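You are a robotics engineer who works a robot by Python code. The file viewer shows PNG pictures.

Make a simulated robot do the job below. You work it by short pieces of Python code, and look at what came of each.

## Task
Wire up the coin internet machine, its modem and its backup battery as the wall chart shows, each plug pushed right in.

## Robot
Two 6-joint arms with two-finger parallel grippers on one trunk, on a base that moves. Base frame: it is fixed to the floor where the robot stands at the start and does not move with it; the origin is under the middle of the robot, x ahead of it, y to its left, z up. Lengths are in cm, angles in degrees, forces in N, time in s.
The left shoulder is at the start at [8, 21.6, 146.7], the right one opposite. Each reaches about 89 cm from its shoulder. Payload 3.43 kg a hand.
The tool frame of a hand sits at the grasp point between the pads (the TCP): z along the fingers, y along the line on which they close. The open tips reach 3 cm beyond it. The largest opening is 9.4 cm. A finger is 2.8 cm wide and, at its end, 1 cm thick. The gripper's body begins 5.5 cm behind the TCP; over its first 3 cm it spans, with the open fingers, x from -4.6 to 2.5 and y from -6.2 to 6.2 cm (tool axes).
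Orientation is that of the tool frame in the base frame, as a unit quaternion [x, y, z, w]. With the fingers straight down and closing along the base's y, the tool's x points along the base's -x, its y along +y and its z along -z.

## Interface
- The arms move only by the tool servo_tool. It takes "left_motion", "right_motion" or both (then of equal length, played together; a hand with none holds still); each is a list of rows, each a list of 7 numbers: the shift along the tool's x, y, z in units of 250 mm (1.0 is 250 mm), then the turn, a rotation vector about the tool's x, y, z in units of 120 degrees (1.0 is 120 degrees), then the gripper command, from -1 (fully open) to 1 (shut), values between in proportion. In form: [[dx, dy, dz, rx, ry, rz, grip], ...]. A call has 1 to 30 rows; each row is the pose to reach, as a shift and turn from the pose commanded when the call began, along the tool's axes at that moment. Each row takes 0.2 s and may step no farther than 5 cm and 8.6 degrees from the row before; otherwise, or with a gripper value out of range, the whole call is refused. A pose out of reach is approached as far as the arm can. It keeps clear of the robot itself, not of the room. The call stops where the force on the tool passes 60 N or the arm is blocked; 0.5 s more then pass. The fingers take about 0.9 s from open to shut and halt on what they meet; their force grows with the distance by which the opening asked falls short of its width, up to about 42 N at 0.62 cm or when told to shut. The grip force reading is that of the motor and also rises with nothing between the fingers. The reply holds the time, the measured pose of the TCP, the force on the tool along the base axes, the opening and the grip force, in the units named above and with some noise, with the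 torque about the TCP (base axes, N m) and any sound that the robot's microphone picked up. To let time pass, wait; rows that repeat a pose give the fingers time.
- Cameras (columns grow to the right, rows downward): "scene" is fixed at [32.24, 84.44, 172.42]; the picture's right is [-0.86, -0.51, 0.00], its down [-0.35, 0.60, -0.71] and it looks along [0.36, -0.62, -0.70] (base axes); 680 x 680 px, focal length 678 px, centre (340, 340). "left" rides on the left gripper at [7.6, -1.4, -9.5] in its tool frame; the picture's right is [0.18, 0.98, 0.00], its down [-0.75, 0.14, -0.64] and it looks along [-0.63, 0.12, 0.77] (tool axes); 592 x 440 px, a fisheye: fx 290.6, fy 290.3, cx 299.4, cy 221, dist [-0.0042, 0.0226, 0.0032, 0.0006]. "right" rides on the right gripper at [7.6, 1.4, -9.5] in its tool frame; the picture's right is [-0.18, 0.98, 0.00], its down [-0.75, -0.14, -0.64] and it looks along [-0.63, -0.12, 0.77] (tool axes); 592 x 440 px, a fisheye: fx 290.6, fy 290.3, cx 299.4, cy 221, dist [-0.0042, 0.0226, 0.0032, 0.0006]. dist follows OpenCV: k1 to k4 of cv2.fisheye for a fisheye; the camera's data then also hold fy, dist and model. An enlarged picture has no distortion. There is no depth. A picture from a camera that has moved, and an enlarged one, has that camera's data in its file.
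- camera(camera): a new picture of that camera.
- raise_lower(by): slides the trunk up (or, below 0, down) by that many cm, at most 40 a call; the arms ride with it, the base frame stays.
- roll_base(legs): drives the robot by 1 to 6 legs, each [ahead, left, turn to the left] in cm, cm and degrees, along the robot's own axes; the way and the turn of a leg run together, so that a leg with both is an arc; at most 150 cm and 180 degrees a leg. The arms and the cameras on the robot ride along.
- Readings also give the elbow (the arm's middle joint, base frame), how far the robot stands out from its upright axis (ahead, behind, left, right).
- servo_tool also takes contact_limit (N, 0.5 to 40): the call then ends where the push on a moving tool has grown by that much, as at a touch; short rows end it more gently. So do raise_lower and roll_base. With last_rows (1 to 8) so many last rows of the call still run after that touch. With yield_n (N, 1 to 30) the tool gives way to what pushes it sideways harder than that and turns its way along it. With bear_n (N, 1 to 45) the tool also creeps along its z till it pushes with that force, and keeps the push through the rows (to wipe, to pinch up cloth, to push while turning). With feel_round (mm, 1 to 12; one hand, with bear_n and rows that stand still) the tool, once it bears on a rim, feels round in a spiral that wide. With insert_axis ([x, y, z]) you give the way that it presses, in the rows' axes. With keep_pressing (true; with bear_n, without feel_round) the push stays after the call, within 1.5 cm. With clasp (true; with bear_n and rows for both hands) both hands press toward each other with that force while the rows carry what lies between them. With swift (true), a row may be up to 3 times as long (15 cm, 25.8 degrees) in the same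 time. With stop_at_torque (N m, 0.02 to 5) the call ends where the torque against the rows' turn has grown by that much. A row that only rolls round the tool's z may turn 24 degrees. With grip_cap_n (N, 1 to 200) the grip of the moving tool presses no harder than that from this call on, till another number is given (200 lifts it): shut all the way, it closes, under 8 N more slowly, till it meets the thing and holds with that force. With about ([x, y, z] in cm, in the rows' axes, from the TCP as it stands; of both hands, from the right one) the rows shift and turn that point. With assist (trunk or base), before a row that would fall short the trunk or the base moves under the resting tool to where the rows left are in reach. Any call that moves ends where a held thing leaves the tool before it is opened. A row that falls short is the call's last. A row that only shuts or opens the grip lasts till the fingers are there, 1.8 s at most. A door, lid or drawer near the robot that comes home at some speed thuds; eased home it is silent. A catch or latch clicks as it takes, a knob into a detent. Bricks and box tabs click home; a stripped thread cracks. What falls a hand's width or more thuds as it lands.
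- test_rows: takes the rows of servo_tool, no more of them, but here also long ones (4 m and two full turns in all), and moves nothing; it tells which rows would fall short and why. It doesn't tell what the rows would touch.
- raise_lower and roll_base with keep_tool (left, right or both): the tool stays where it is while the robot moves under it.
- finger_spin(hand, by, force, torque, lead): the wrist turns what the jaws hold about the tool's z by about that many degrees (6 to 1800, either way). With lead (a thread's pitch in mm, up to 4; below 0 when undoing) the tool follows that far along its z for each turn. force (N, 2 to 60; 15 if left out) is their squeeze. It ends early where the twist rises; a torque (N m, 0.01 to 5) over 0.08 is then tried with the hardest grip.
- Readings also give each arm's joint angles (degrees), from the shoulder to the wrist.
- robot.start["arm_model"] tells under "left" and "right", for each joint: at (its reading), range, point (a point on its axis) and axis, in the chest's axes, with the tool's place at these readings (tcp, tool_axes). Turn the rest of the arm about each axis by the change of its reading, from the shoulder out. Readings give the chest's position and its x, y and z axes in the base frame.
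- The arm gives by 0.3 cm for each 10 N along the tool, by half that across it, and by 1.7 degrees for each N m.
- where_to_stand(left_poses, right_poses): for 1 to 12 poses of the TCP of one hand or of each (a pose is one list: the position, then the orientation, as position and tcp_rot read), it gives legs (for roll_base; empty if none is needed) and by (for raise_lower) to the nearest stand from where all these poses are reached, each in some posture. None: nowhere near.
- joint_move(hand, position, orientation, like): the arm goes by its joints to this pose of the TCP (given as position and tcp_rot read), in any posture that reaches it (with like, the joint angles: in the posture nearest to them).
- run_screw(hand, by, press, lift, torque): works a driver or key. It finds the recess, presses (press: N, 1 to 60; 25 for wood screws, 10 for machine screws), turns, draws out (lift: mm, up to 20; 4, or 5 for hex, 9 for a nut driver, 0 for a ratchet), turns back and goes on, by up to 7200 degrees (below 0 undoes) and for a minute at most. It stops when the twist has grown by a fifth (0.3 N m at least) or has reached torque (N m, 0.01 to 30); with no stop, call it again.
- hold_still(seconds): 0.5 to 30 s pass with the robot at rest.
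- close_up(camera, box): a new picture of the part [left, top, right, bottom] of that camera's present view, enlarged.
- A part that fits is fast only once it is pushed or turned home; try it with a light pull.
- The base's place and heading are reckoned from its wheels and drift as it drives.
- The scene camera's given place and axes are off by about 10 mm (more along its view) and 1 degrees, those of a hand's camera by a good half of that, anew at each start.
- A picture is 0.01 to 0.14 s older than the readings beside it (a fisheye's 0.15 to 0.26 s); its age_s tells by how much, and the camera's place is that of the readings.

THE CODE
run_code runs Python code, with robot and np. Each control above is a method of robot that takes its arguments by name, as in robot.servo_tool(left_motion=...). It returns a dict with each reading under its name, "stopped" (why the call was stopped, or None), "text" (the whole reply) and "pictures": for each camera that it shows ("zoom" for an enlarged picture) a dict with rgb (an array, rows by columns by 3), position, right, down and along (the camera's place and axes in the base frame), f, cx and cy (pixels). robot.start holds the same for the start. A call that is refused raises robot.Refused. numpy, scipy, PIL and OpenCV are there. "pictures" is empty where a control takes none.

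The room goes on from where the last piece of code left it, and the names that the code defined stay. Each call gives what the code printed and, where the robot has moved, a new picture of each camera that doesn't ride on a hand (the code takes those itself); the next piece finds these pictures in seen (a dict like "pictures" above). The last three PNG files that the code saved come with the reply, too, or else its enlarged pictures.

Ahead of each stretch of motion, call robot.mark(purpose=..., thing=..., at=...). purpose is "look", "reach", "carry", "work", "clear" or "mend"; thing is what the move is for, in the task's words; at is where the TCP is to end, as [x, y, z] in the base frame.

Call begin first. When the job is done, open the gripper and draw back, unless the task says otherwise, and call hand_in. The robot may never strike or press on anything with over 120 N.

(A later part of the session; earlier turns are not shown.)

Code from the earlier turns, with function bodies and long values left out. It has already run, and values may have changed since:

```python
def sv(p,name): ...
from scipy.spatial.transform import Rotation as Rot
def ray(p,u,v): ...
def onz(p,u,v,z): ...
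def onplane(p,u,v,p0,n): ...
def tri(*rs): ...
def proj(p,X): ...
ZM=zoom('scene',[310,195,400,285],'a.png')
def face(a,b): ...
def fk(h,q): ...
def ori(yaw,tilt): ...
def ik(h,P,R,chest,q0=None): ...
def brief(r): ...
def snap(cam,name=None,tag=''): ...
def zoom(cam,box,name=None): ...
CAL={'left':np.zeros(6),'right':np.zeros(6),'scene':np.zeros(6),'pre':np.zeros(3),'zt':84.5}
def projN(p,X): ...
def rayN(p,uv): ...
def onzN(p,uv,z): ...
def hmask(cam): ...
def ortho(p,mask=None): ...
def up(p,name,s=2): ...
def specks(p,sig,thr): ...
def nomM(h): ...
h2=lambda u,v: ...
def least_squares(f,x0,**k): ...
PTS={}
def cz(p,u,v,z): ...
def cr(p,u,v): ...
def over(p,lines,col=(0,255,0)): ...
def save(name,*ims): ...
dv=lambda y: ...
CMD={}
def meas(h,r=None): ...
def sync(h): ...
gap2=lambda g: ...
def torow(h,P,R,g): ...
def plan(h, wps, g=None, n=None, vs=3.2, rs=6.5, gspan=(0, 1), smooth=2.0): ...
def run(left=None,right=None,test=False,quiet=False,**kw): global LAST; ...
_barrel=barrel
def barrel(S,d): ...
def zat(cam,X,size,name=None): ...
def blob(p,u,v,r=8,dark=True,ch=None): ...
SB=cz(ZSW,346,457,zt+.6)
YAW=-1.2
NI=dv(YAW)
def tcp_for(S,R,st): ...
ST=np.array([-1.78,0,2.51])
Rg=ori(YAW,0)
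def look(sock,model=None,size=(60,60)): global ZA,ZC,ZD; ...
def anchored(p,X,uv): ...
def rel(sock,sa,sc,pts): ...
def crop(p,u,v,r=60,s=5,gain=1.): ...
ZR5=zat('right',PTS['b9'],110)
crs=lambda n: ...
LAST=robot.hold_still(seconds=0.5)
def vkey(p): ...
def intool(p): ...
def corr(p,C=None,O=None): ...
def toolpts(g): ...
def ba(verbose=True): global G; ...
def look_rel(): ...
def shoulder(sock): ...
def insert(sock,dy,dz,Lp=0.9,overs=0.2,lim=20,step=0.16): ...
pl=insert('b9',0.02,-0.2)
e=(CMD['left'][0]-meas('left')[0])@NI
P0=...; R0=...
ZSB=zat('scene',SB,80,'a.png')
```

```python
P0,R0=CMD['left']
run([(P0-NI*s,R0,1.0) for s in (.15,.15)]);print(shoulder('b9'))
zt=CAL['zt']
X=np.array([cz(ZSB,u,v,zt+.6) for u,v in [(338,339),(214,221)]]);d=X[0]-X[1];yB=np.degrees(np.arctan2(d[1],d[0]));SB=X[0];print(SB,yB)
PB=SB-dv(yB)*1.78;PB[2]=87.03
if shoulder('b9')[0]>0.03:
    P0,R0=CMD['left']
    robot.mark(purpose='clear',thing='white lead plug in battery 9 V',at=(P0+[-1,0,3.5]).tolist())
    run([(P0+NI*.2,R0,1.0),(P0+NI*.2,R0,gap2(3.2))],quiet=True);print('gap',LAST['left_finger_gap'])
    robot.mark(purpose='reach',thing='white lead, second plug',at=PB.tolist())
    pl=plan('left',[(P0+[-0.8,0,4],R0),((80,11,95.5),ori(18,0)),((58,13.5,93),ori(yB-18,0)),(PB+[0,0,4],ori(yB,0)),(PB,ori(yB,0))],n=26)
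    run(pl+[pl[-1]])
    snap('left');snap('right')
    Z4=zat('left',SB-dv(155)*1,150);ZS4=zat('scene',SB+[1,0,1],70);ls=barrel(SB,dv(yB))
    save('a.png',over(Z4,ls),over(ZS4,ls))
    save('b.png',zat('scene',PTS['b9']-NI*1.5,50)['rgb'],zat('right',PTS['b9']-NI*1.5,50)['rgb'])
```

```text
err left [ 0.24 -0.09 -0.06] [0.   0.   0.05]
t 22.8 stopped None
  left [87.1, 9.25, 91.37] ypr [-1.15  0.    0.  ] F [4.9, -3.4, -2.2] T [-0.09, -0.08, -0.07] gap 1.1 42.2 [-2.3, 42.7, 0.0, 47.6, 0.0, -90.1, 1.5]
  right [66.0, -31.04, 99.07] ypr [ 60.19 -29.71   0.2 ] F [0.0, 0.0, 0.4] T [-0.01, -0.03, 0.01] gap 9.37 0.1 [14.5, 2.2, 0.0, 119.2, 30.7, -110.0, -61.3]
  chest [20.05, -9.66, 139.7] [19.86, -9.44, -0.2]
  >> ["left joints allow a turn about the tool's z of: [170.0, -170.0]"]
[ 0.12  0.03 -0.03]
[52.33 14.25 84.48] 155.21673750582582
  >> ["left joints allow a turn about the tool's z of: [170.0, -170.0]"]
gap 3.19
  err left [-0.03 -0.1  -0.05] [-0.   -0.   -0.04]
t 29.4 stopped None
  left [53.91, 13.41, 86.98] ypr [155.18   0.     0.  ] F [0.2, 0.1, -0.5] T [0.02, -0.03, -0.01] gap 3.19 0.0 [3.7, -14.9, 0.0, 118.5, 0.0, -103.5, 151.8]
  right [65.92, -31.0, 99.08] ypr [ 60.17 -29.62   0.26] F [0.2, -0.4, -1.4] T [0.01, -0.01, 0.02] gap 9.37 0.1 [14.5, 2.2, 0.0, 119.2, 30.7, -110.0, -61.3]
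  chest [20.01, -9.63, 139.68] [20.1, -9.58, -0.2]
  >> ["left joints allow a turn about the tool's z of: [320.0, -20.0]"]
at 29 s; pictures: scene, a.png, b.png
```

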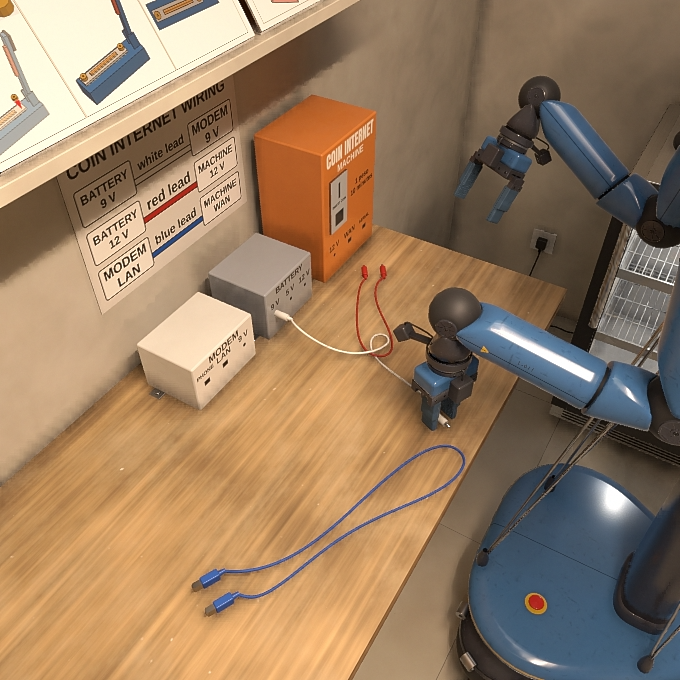

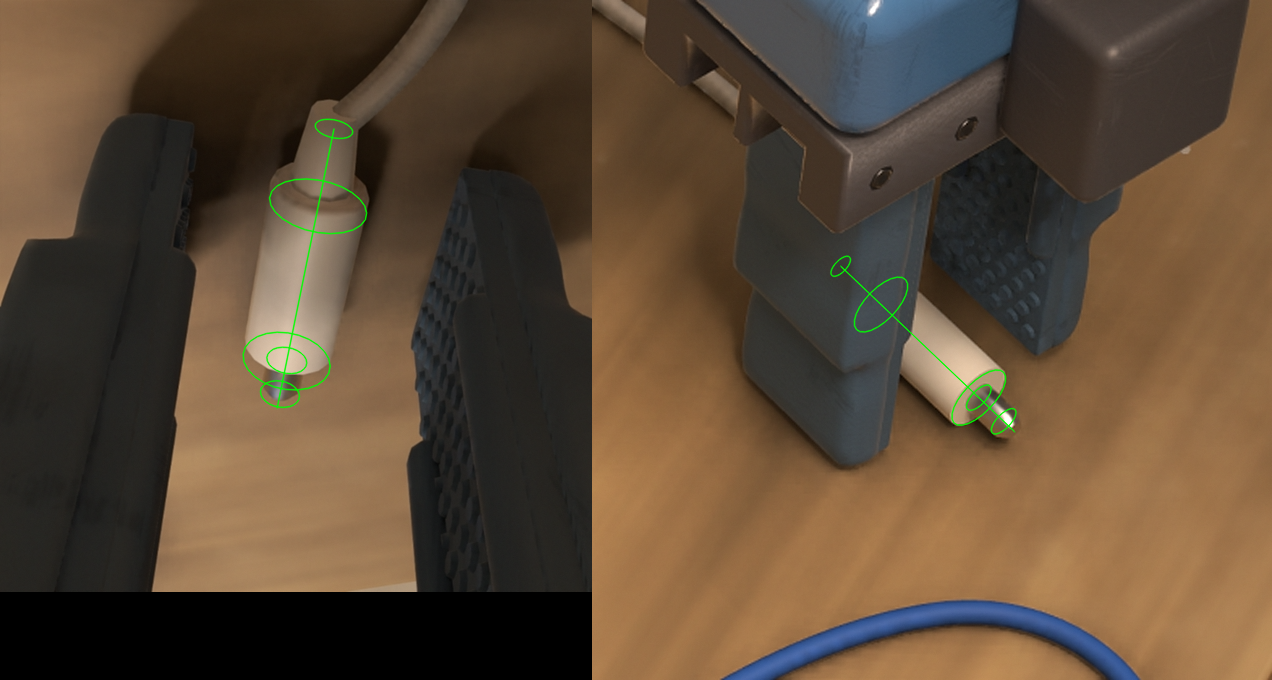

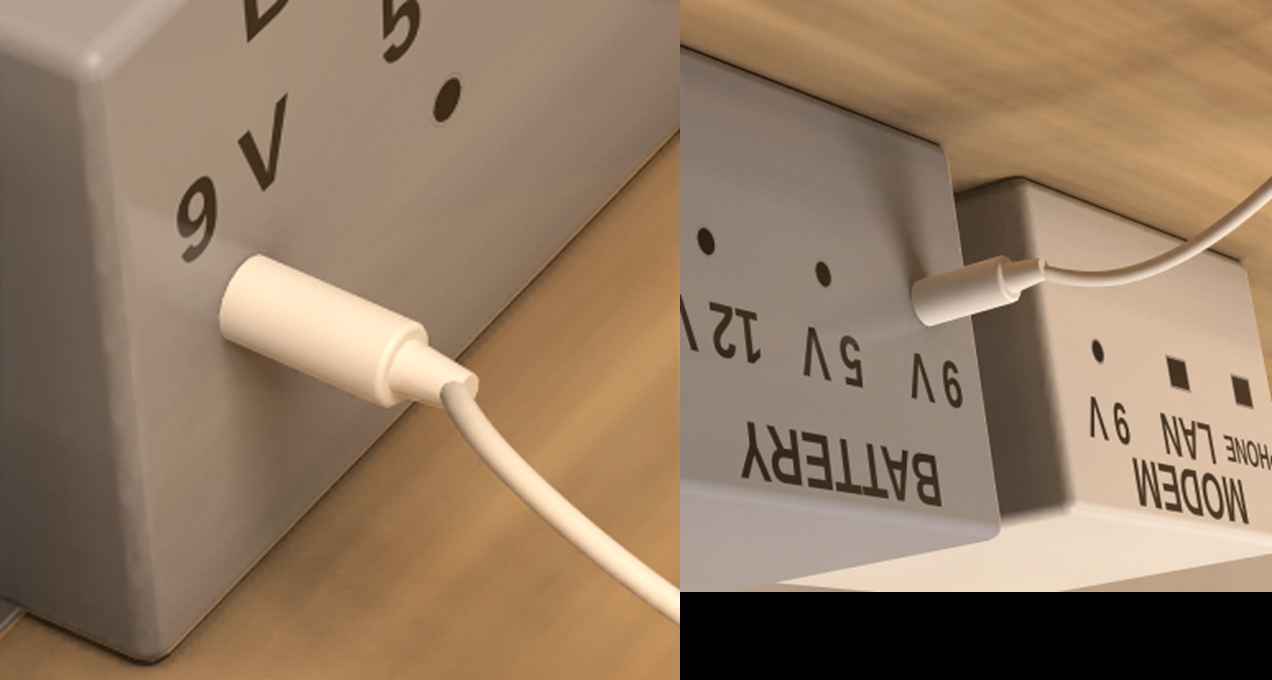

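```python
T=corr(intool(Z4));k=onz(T,335,112,2.5);print('tail in tool',k)
P0,R0=CMD['left'];sh=float(np.clip(k[0]-1.82,0,.3));P1=P0-dv(yB)*sh
run([(P1,R0,gap2(2.4)),(P1,R0,1.0)])
snap('left');Z4=zat('left',SB-dv(155)*1,150)
def toolover(Z,st,d=(-1,0,0),model=None): return over(intool(Z),(model or barrel)(np.array(st,float),d))
save('c.png',toolover(Z4,[-1.72,0,2.5]))
ST=np.array([-1.72,0,2.5])
if 0.95<LAST['left_finger_gap']<1.25:
    Ppre=tcp_for(PTS['m9']-NI*1.8,Rg,ST)+[0.05,0.1,0.03];P0=CMD['left'][0]
    pl=plan('left',[(P0+[0.5,0.3,4],ori(143,0)),((68,20,92.5),ori(66,0)),(Ppre-NI*3.5,ori(6,0)),(Ppre,Rg)],n=24)
    robot.mark(purpose='carry',thing='white lead plug to modem 9 V',at=Ppre.tolist())
    run(pl+[pl[-1]])
    look('m9')
```

```text
tail in tool [ 2.09 -0.09  2.5 ]
  err left [0.11 0.02 0.05] [ 0.11 -0.02 -0.04]
t 30.2 stopped None
  left [54.3, 13.41, 87.08] ypr [155.18  -0.02  -0.11] F [-0.4, -0.4, 0.9] T [0.01, 0.0, 0.02] gap 1.08 41.8 [3.3, -14.5, 0.0, 118.3, -0.1, -103.7, 152.2]
  right [65.91, -31.0, 99.08] ypr [ 60.17 -29.62   0.26] F [-0.5, 0.1, 0.9] T [-0.01, -0.02, 0.04] gap 9.37 0.0 [14.5, 2.2, 0.0, 119.2, 30.7, -110.0, -61.3]
  chest [20.0, -9.63, 139.68] [20.1, -9.58, -0.2]
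  >> ["left joints allow a turn about the tool's z of: [320.0, -20.0]"]
  err left [-0.18 -0.1   0.  ] [0.12 0.11 0.28]
t 36.0 stopped None
  left [85.32, 18.93, 91.41] ypr [-0.92  0.12  0.11] F [-0.3, 0.1, -0.7] T [0.01, 0.02, 0.0] gap 1.09 41.6 [7.1, 39.4, 0.0, 53.7, -0.1, -93.1, -7.8]
  right [65.95, -30.99, 99.06] ypr [ 60.17 -29.62   0.26] F [-0.7, -0.3, -0.3] T [-0.01, 0.02, -0.01] gap 9.37 0.0 [14.5, 2.2, 0.0, 119.2, 30.7, -110.0, -61.3]
  chest [20.05, -9.63, 139.68] [20.1, -9.58, -0.2]
  >> ["left joints allow a turn about the tool's z of: [160.0, -180.0]"]
shoulder by arm [87.03 18.91 88.91] rel [-1.93  0.05  0.03]
at 36 s; pictures: scene, c.png, a.png, b.png
```

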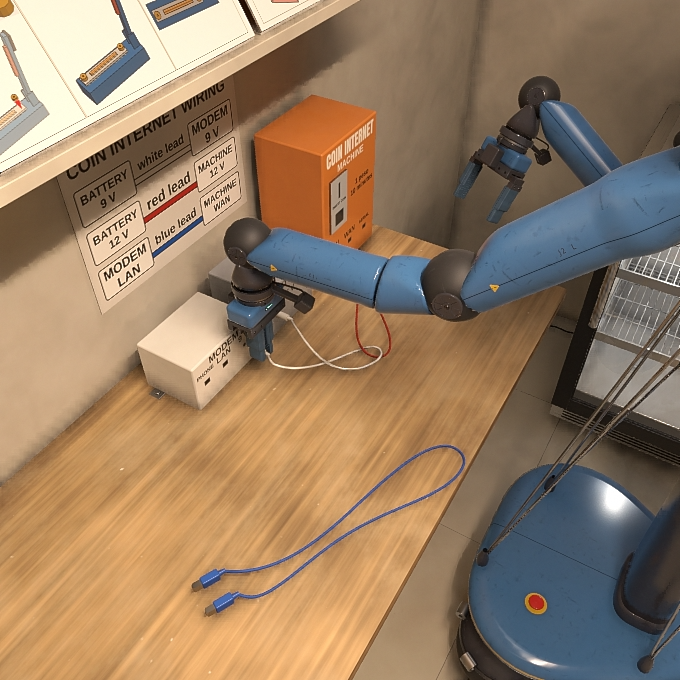

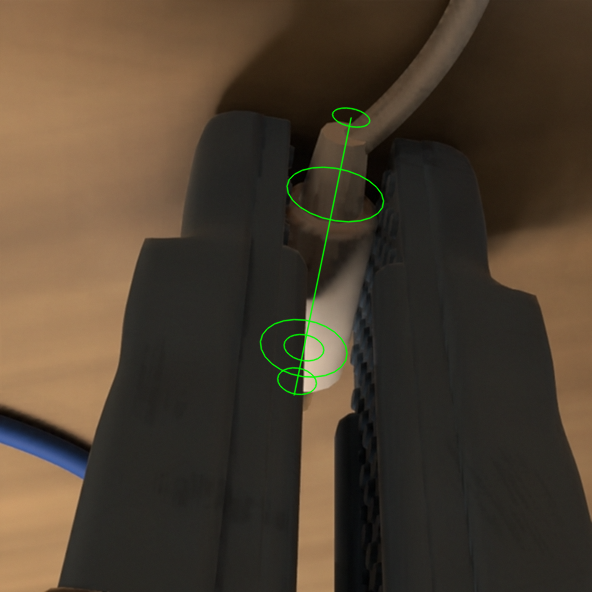

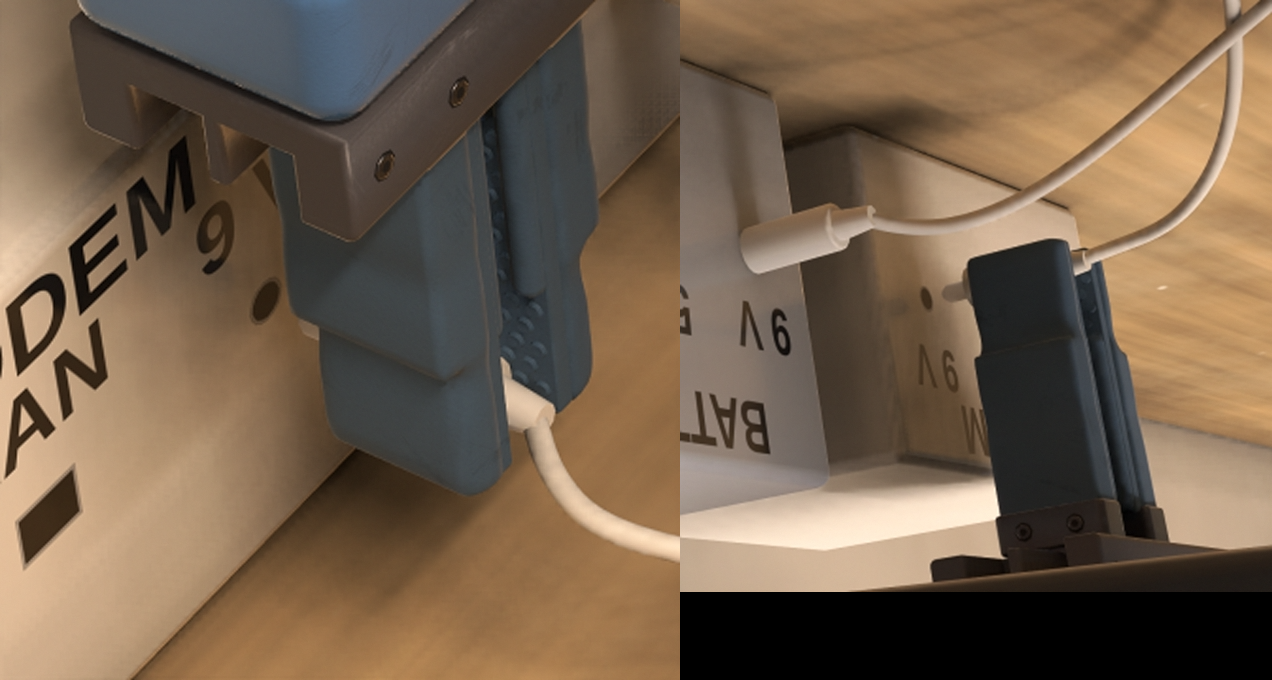

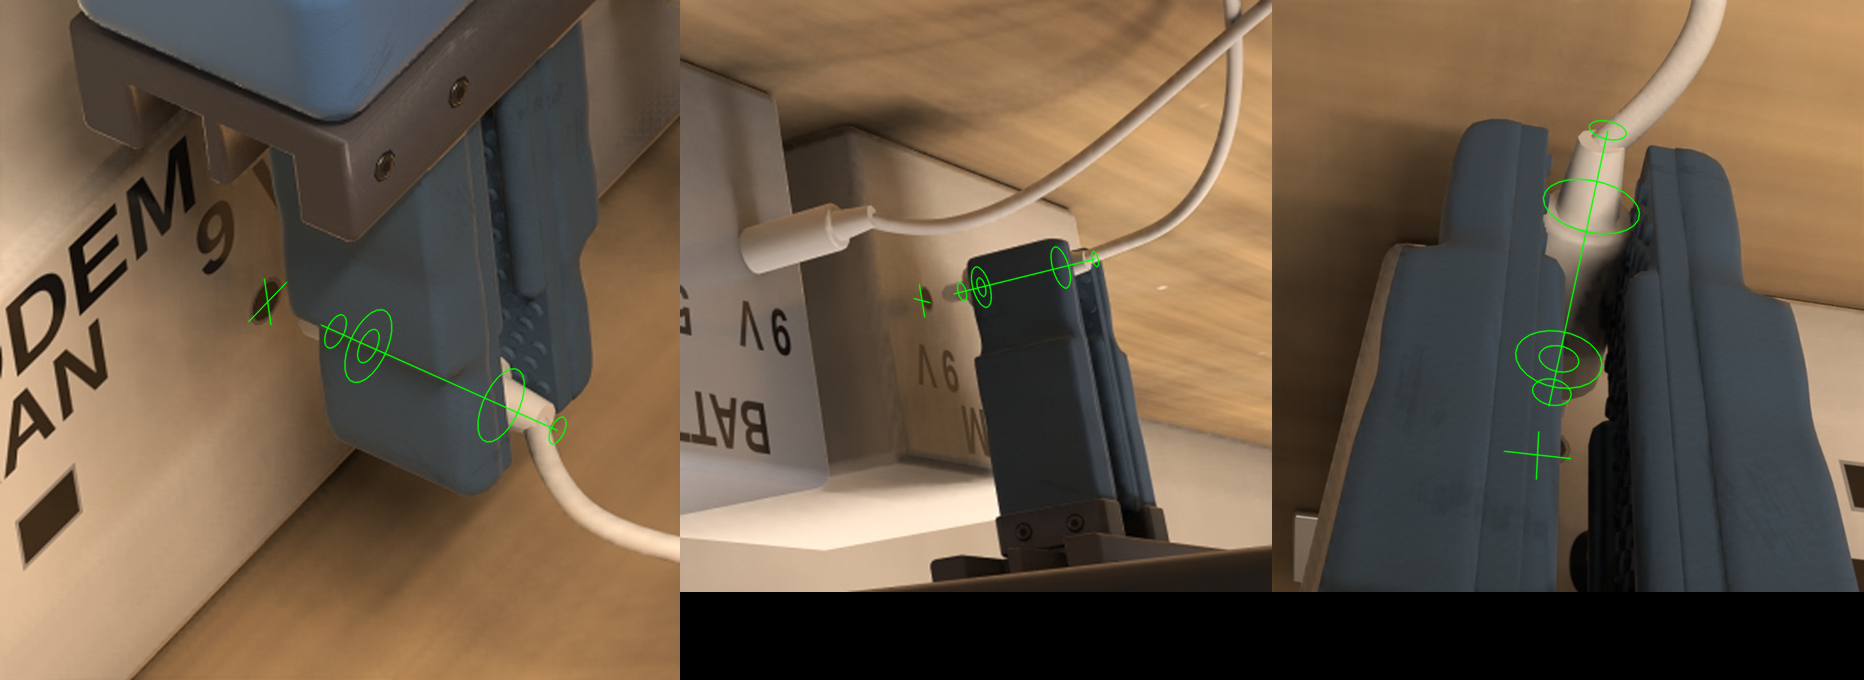

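```python
rel('m9',blob(ZA,265,300,26),blob(ZC,246,299,14),{'tail':((546,421),(402,261)),'tipc':((315,320),(273,292))})
T=corr(intool(ZD));k=onz(T,330,143,2.55);print('tail in tool',k)
save('a.png',crop(ZA,315,320,40,5,1.5),crop(ZA,546,421,40),crop(ZC,273,292,40,5,1.5),crop(ZC,402,261,40))
```

```text
tail [-5.12 -0.15 -0.  ] [0.11, 0.11]
tipc [-0.92 -0.04  0.01] [0.0, 0.0]
tail in tool [ 1.56 -0.    2.55]
at 36 s; pictures: a.png
```

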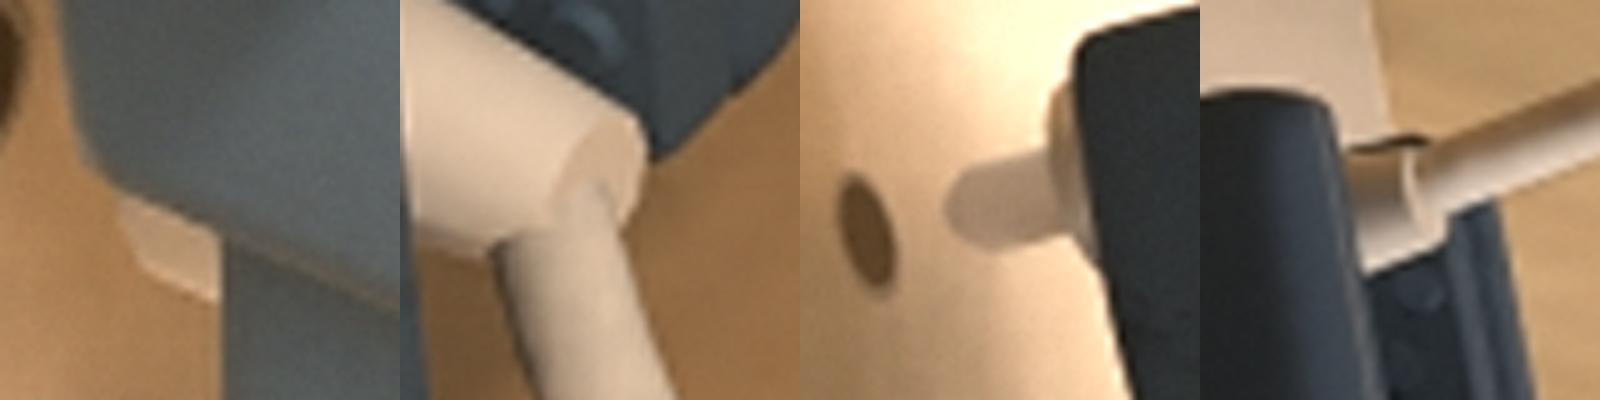

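```python
ST=np.array([-2.02,0,2.53])
def press(sock,thing,dy,dz,Lp=0.9,overs=0.95,lim=24):
    pl=insert(sock,dy,dz,Lp=Lp,overs=overs,step=0.2)
    robot.mark(purpose='work',thing=thing,at=(pl[-1][0]-NI*overs).tolist())
    run(pl,contact_limit=lim);s=shoulder(sock);print('shoulder',s)
    return s,'heard' in LAST['text']
def tug(sock,amount=0.27):
    e=(CMD['left'][0]-meas('left')[0])@NI;P0,R0=CMD['left']
    run([(P0-NI*s,R0,1.0) for s in (e*.5,e,e+amount,e+amount,e+amount)]);s=shoulder(sock);print('after pull',s);return s
s,heard=press('m9','white lead plug into modem 9 V',0.07,0.0)
if heard and s[0]>-0.15 and LAST['stopped'] is None: tug('m9')
look('m9')
ZRR=zat('right',(81,-13,84.5),90);save('c.png',ZRR['rgb'],zoom('scene',[250,250,420,400])['rgb'])
```

```text
err left [-0.96 -0.11  0.08] [-0.1   1.03  0.17]
t 39.0 stopped None
  left [87.13, 18.94, 91.49] ypr [-1.03  1.03 -0.12] F [-21.4, -2.0, 6.3] T [-0.05, 0.34, 0.0] gap 1.09 41.8 [7.0, 46.5, 0.0, 39.9, 0.0, -87.8, -7.8]
  right [65.43, -31.03, 99.35] ypr [ 60.36 -29.84  -0.07] F [0.8, 0.0, -0.5] T [-0.01, 0.0, -0.01] gap 9.37 0.2 [14.5, 2.2, 0.0, 119.1, 30.7, -110.0, -61.3]
  chest [19.44, -9.62, 139.57] [20.07, -9.58, -0.2]
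  >> ["left joints allow a turn about the tool's z of: [160.0, -180.0]", 'heard: snap']
shoulder [0.13 0.04 0.05]
  err left [ 0.12 -0.1  -0.03] [-0.12 -0.23  0.17]
t 40.1 stopped None
  left [86.98, 18.97, 91.38] ypr [-1.03 -0.23 -0.11] F [3.3, -3.3, -0.5] T [-0.09, -0.01, -0.08] gap 1.09 42.2 [7.1, 43.2, 0.0, 46.6, 0.1, -89.6, -8.0]
  right [65.95, -31.11, 99.08] ypr [ 60.09 -29.69  -0.04] F [0.0, 0.6, 0.2] T [0.0, -0.01, 0.0] gap 9.37 0.2 [14.5, 2.2, 0.0, 119.2, 30.7, -110.0, -61.3]
  chest [20.04, -9.66, 139.72] [20.13, -9.57, -0.2]
  >> ["left joints allow a turn about the tool's z of: [160.0, -180.0]"]
after pull [ 0.04  0.07 -0.02]
shoulder by arm [89.01 18.93 88.86] rel [ 0.04  0.07 -0.02]
at 40 s; pictures: scene, a.png, b.png, c.png
```

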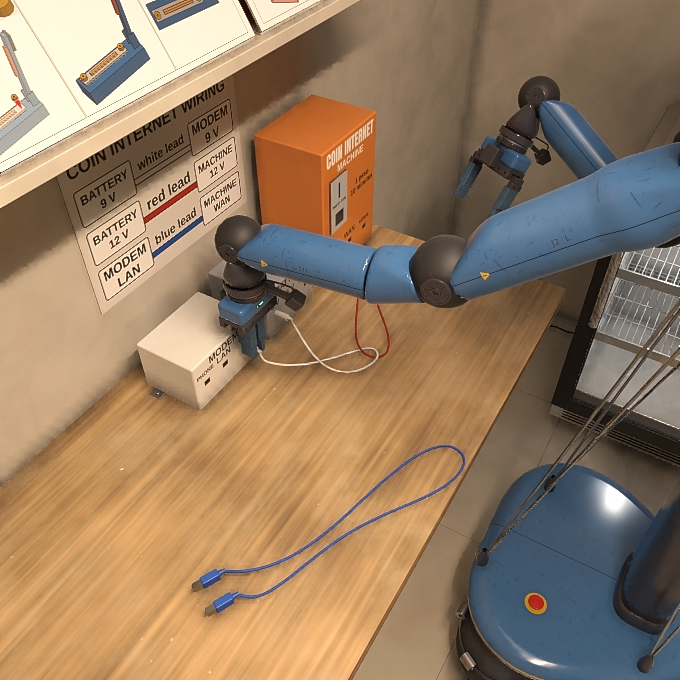

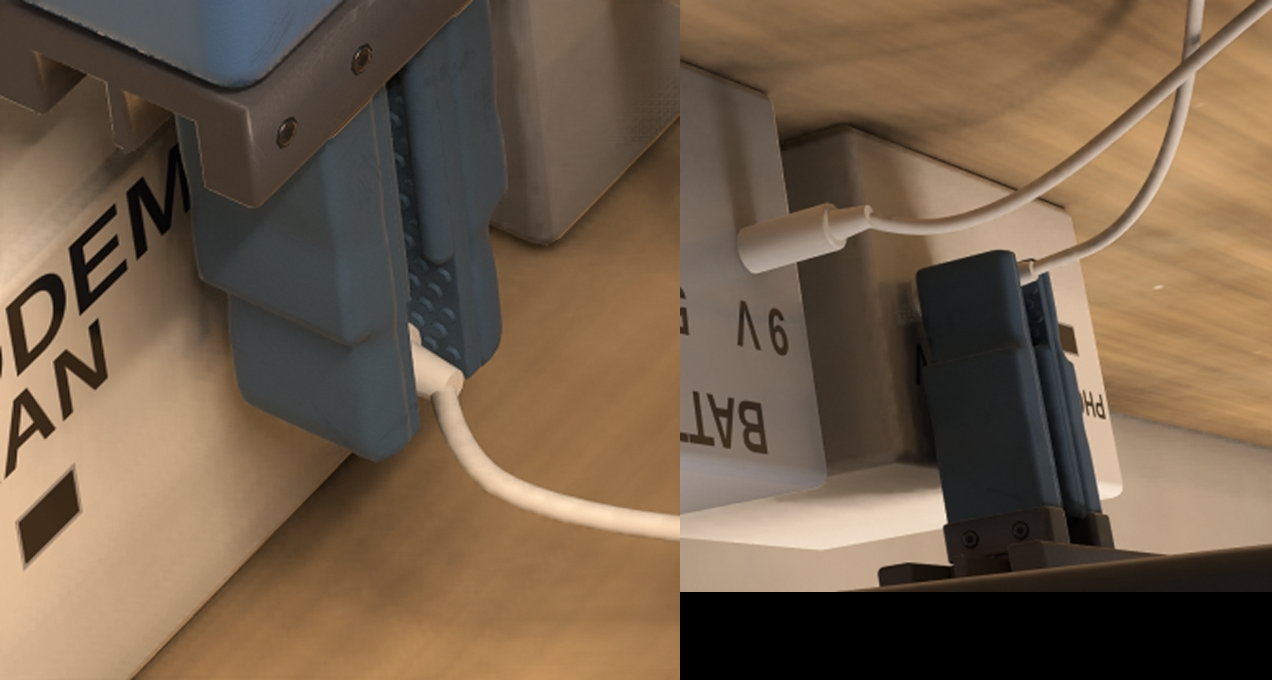

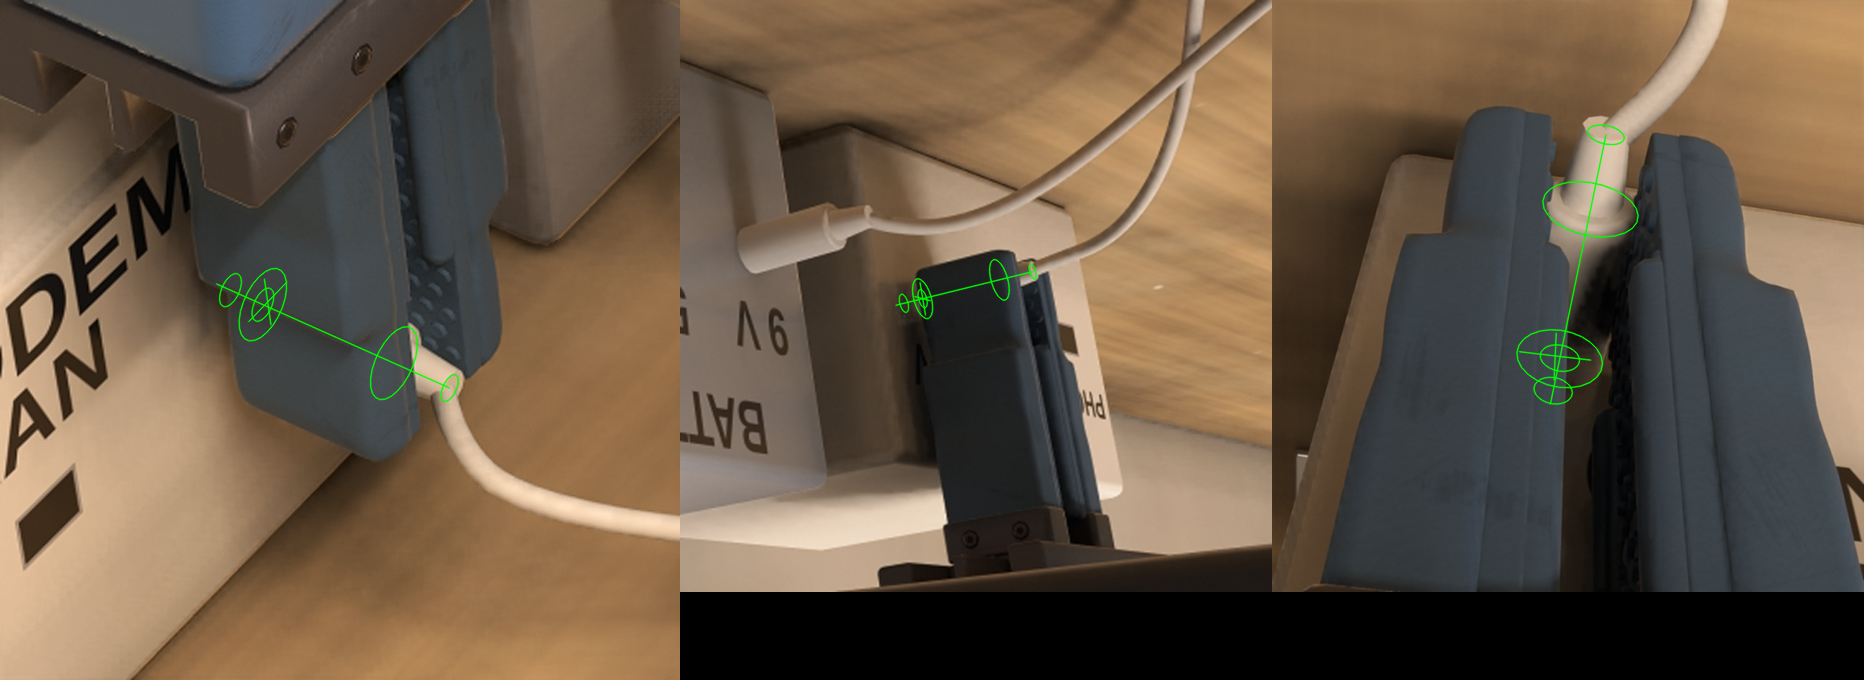

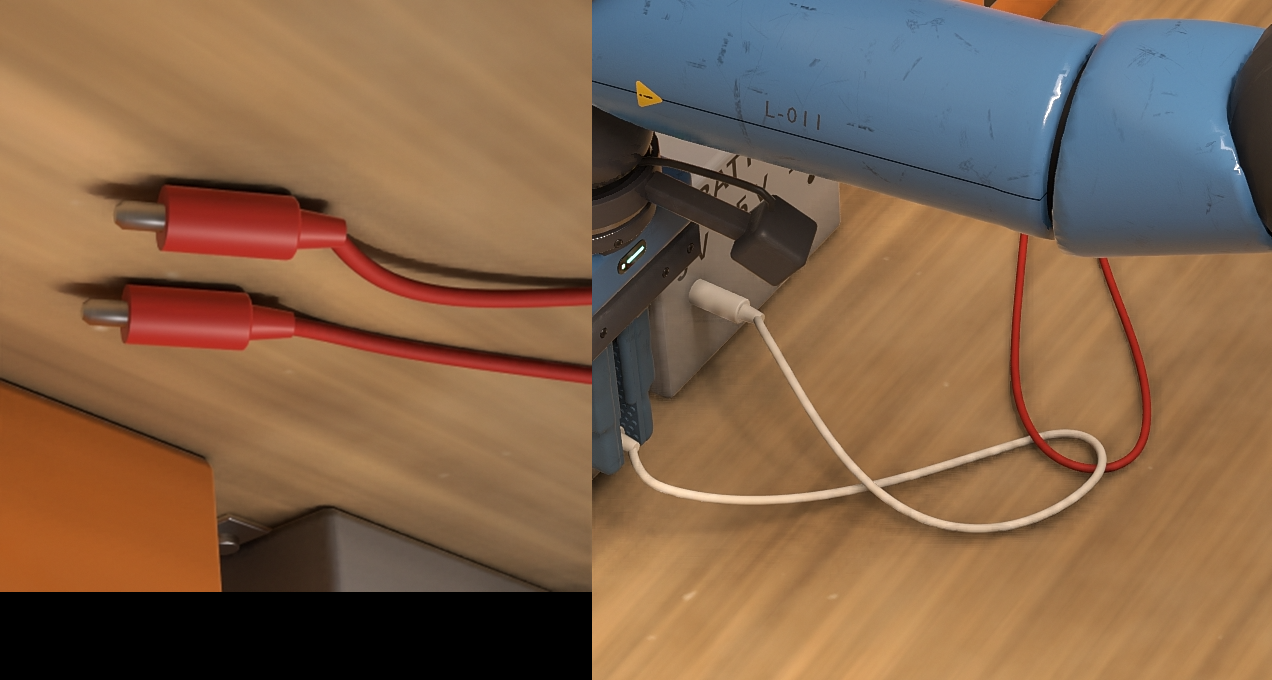

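```python
def plugpose(p,sh,tail,h=.6):
    X=np.array([cz(p,*sh,zt+h),cz(p,*tail,zt+h)]);d=X[0]-X[1];return X[0],float(np.degrees(np.arctan2(d[1],d[0]))),float(np.linalg.norm(d))
print(plugpose(ZRR,(127,315),(293,324)),plugpose(ZRR,(162,217),(345,233)))
print('tips',tri(cr(ZRR,93,312),cr(ZM,407.5,537)),tri(cr(ZRR,126,215),cr(ZM,546.5,532)))
print('tails',tri(cr(ZRR,293,324),cr(ZM,419,634)),tri(cr(ZRR,345,233),cr(ZM,562,630)))
k1=tri(cr(ZRR,293,324),cr(ZM,419,634))[0];t1=tri(cr(ZRR,93,312),cr(ZM,407.5,537))[0];d=t1-k1;y1=np.degrees(np.arctan2(d[1],d[0]));S1=(t1+k1)/2+dv(y1)*(3.55-0.625)/2;S1[2]=zt+.6;print(S1,y1,np.linalg.norm(d))
def grasp(S,yaw,tilt,back=0.2,h=0.07):
    R=ori(yaw,tilt);d=dv(yaw);fr=R.apply([-1.39,0,2.99]);lo=R.apply([1.39,0,2.99])
    P=np.array(S,float)-d*(back+fr@d);P[2]=zt+h-lo[2];return P,R,R.inv().apply(S-P)
import itertools
def boxpts(x,y,z): return np.array(list(itertools.product(np.linspace(*x,5),np.linspace(*y,9),np.linspace(*z,4))))
tt=np.linspace(0,2*np.pi,16,endpoint=False)
HAND={'bar':boxpts((-2.5,2.5),(-5,5),(-10.5,-5.5)),'box':boxpts((-4.7,-2.3),(-2,2),(-10.5,-6)),'ring':np.array([(4.3*np.cos(t),4.3*np.sin(t),z) for t in tt for z in(-11,-14,-20.5)]),'cam':boxpts((7.2,11.8),(-3.8,.4),(-14,-8.5))}
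def clear(pl):
    Z=Rot.from_euler('z',-YAW,degrees=True);o=PTS['c12']
    B={'machine':((0,-15.6,-5),(16,3.9,25)),'plate':((-.5,-5,5),(0,1.7,17)),'batt':((0,8.4,-5),(14,23.3,6.2)),'modem':((0,27.4,-5),(14,43.2,5.2)),'table':((-42,-18,-9),(18,90,-5))}
    out={}
    for P,R,*_ in pl:
        for hn,pts in HAND.items():
            X=Z.apply(P+R.apply(pts)-o)
            for bn,(lo,hi) in B.items():
                dd=np.linalg.norm(np.maximum(np.maximum(np.array(lo)-X,X-np.array(hi)),0),axis=1).min();out[hn,bn]=min(out.get((hn,bn),99),round(float(dd),2))
    return {k:v for k,v in out.items() if v<3}
for t in(0,12,15,18): print(t,clear([grasp(S1,y1,t)]))
for t in(25,28,30):
    P,R,st=grasp(S1,y1,t);R=ori(YAW,t);print(t,st,clear([(tcp_for(PTS['c12'],R,st),R)]))
save('a.png',over(ZRR,barrel(S1,dv(y1))),over(ZM,barrel(S1,dv(y1))))
```

```text
(array([ 83.7 , -15.33,  84.48]), -55.713927649805825, 3.6025098332779426) (array([ 80.45, -17.5 ,  84.48]), -57.50642100898734, 3.6798469060039642)
tips (array([ 84.  , -16.04,  84.55]), [0.01, 0.01]) (array([ 80.77, -18.14,  84.55]), [0.0, 0.0])
tails (array([ 81.66, -12.42,  84.55]), [0.05, 0.05]) (array([ 78.41, -14.5 ,  84.56]), [0.01, 0.01])
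[ 83.62 -15.46  84.48] -57.17277699993416 4.304984528447118
0 {('bar', 'machine'): 0.0, ('bar', 'plate'): 0.04, ('box', 'machine'): 1.22, ('box', 'plate'): 0.96, ('ring', 'machine'): 1.28, ('ring', 'plate'): 0.78}
12 {('bar', 'machine'): 0.96, ('bar', 'plate'): 0.66, ('box', 'machine'): 2.3, ('box', 'plate'): 1.8, ('ring', 'machine'): 2.92, ('ring', 'plate'): 2.42}
15 {('bar', 'machine'): 1.21, ('bar', 'plate'): 0.95, ('box', 'machine'): 2.58, ('box', 'plate'): 2.08, ('ring', 'plate'): 2.82}
18 {('bar', 'machine'): 1.46, ('bar', 'plate'): 1.18, ('box', 'machine'): 2.86, ('box', 'plate'): 2.36}
25 [-1.3  -0.    3.66] {('bar', 'machine'): 2.78, ('bar', 'plate'): 2.28, ('box', 'machine'): 1.0, ('box', 'plate'): 0.5, ('ring', 'plate'): 2.98}
28 [-1.2  -0.    3.77] {('bar', 'plate'): 2.71, ('box', 'machine'): 1.5, ('box', 'plate'): 1.0}
30 [-1.13  0.    3.83] {('bar', 'plate'): 2.98, ('box', 'machine'): 1.83, ('box', 'plate'): 1.33}
at 40 s; pictures: a.png
```

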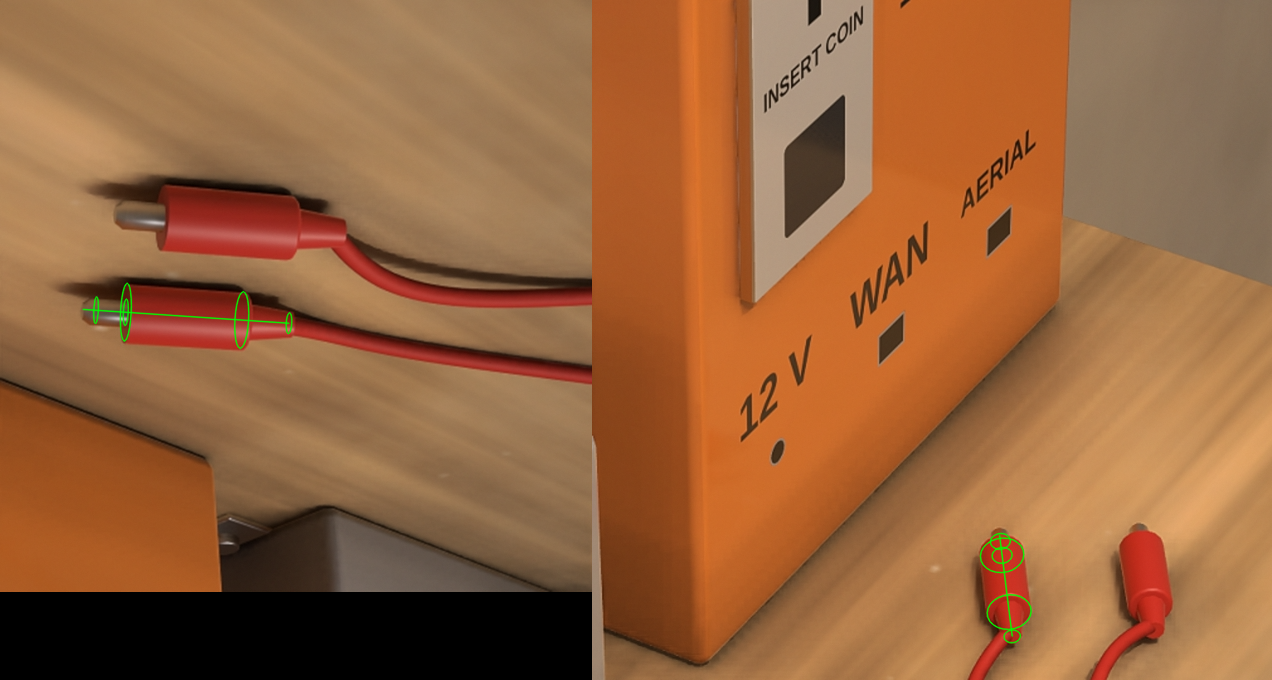

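```python
def barrel(S,d): return _barrel(S,d,r=0.6,Lb=2.62,Lp=0.92,rp=0.275,Lt=1.03)
def release(thing,g=3.0,fw=0.15):
    P0,R0=CMD['left']
    robot.mark(purpose='clear',thing=thing,at=(P0+[-1,0,4]).tolist())
    run([(P0+NI*fw,R0,1.0),(P0+NI*fw,R0,gap2(g))],quiet=True);print('gap',LAST['left_finger_gap'],LAST['left_ft_force'])
TILT=16
Pg,Rgr,ST1=grasp(S1,y1,TILT,back=0.25,h=0.22);Pg=Pg+[0.05,0.1,0]
def path1():
    P0,R0=CMD['left']
    return plan('left',[(P0+[-1.2,0,4.2],R0),((82.5,13,96),ori(-12,4)),((80.5,-6,95),ori(y1+8,TILT)),(Pg+[-0.6,1,4],Rgr),(Pg,Rgr)],vs=2.8)
pl=path1();print(len(pl),clear(pl));run(pl,test=True)
release('white lead plug in modem 9 V')
robot.mark(purpose='reach',thing='red lead, first plug',at=Pg.tolist())
pl=path1();run(pl+[pl[-1]])
def lookg(S,y,st,tilt,model=None,sz=(150,60,80)):
    global Z4,ZS4,ZR5
    snap('left');snap('right');m=model or barrel
    Z4=zat('left',S-dv(y)*1.5,sz[0]);ZS4=zat('scene',S+[0,0,1]-dv(y),sz[1]);ZR5=zat('right',S+[0,0,1]-dv(y),sz[2]);ls=m(S,dv(y))
    save('a.png',over(Z4,ls),over(ZS4,ls),over(ZR5,ls))
    P,R=meas('left');print('shoulder in tool by arm',R.inv().apply(S-P),'want',st)
lookg(S1,y1,ST1,TILT)
save('b.png',zat('scene',PTS['m9']-NI*1.5,50)['rgb'])
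```

```text
17 {('bar', 'machine'): 1.27, ('bar', 'plate'): 0.91, ('box', 'machine'): 2.65, ('box', 'plate'): 2.15, ('ring', 'plate'): 2.93}
every row is in reach
  >> ["left joints allow a turn about the tool's z of: [160.0, -180.0]"]
gap 2.99 [-0.7, 0.6, 0.2]
  err left [ 0.02 -0.14  0.11] [0.11 0.12 0.26]
t 46.0 stopped None
  left [82.39, -13.47, 87.47] ypr [-56.9  -15.84  -0.04] F [0.8, 0.5, -0.4] T [0.0, -0.03, -0.02] gap 2.99 0.0 [-21.6, 34.8, 0.0, 53.1, 9.5, -75.0, -36.5]
  right [65.85, -31.12, 99.13] ypr [ 60.22 -29.66   0.09] F [-0.2, 0.0, 0.5] T [0.05, 0.03, 0.01] gap 9.37 0.1 [14.5, 2.2, 0.0, 119.2, 30.7, -110.0, -61.3]
  chest [19.76, -9.66, 139.68] [20.1, -9.58, -0.2]
  >> ["left joints allow a turn about the tool's z of: [130.0, -210.0]"]
shoulder in tool by arm [-1.43 -0.05  3.52] want [-1.52 -0.    3.43]
at 46 s; pictures: scene, a.png, b.png
```

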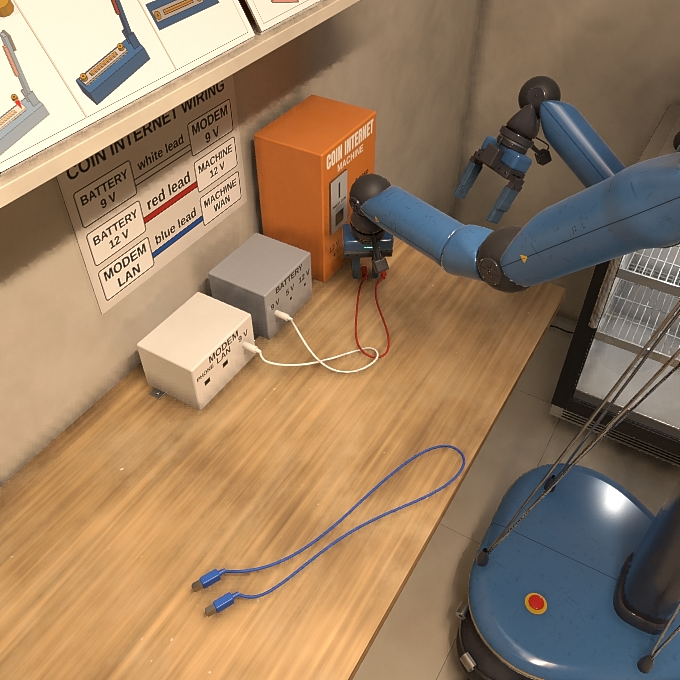

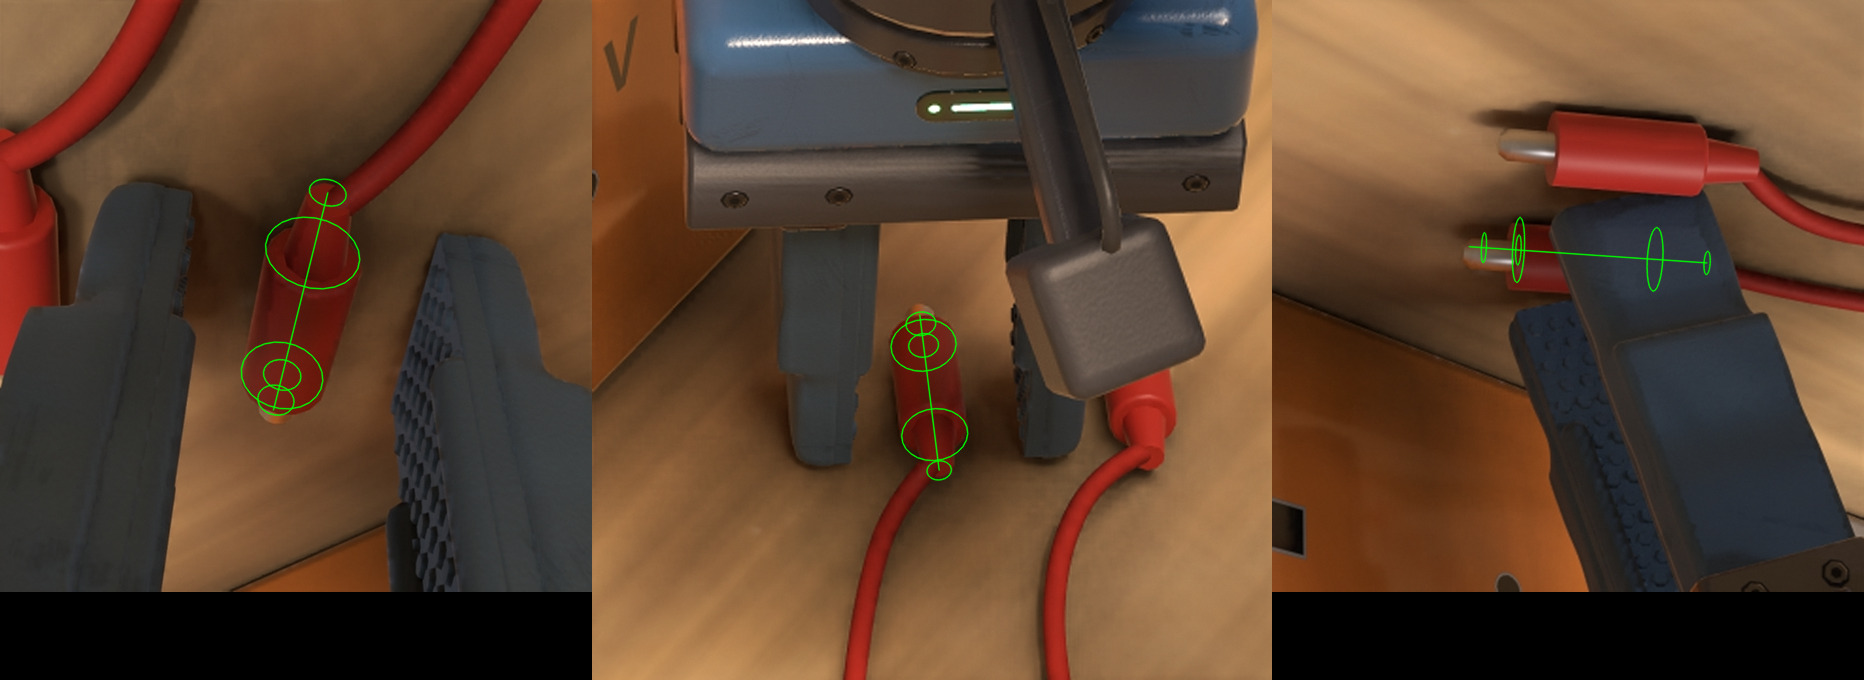

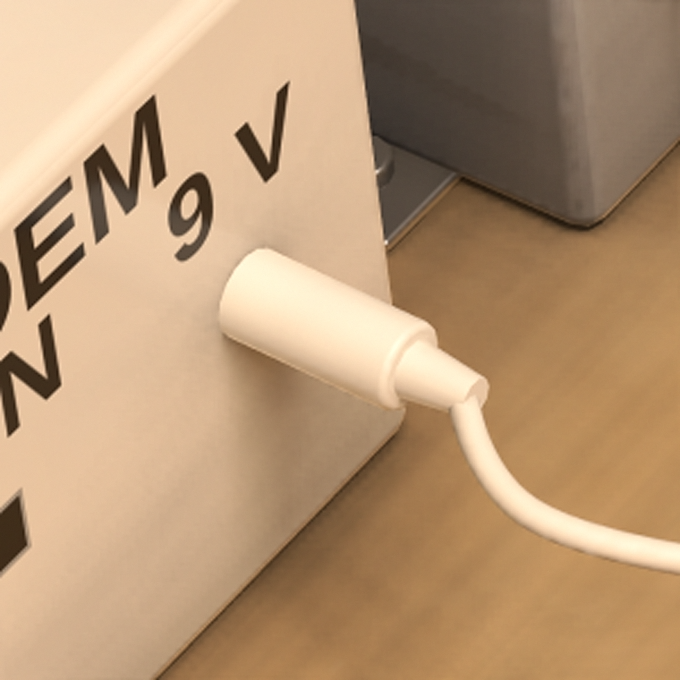

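```python
P0,R0=CMD['left'];P1=P0+[0,0,-0.26]
run([(P1,R0,gap2(2.4)),(P1,R0,1.0)])
lookg(S1,y1,ST1,TILT)
P,R=meas('left');ST=R.inv().apply(S1-P);ST[1]=0;DT=R.inv().apply(dv(y1));DT[1]=0
save('b.png',toolover(Z4,ST,DT))
```

```text
err left [-0.01  0.11  0.17] [0.06 0.28 0.24]
t 46.8 stopped None
  left [82.36, -13.22, 87.27] ypr [-56.88 -15.8   -0.2 ] F [1.6, 1.2, 2.4] T [0.02, -0.07, 0.02] gap 1.1 42.3 [-21.5, 34.8, 0.0, 52.8, 9.6, -74.8, -36.7]
  right [65.87, -31.09, 99.12] ypr [ 60.22 -29.66   0.09] F [0.6, 1.4, 0.3] T [0.0, -0.01, 0.01] gap 9.37 0.1 [14.5, 2.2, 0.0, 119.1, 30.7, -110.0, -61.3]
  chest [19.78, -9.62, 139.68] [20.1, -9.57, -0.2]
  >> ["left joints allow a turn about the tool's z of: [130.0, -210.0]"]
shoulder in tool by arm [-1.71 -0.15  3.39] want [-1.52 -0.    3.43]
at 47 s; pictures: scene, a.png, b.png
```

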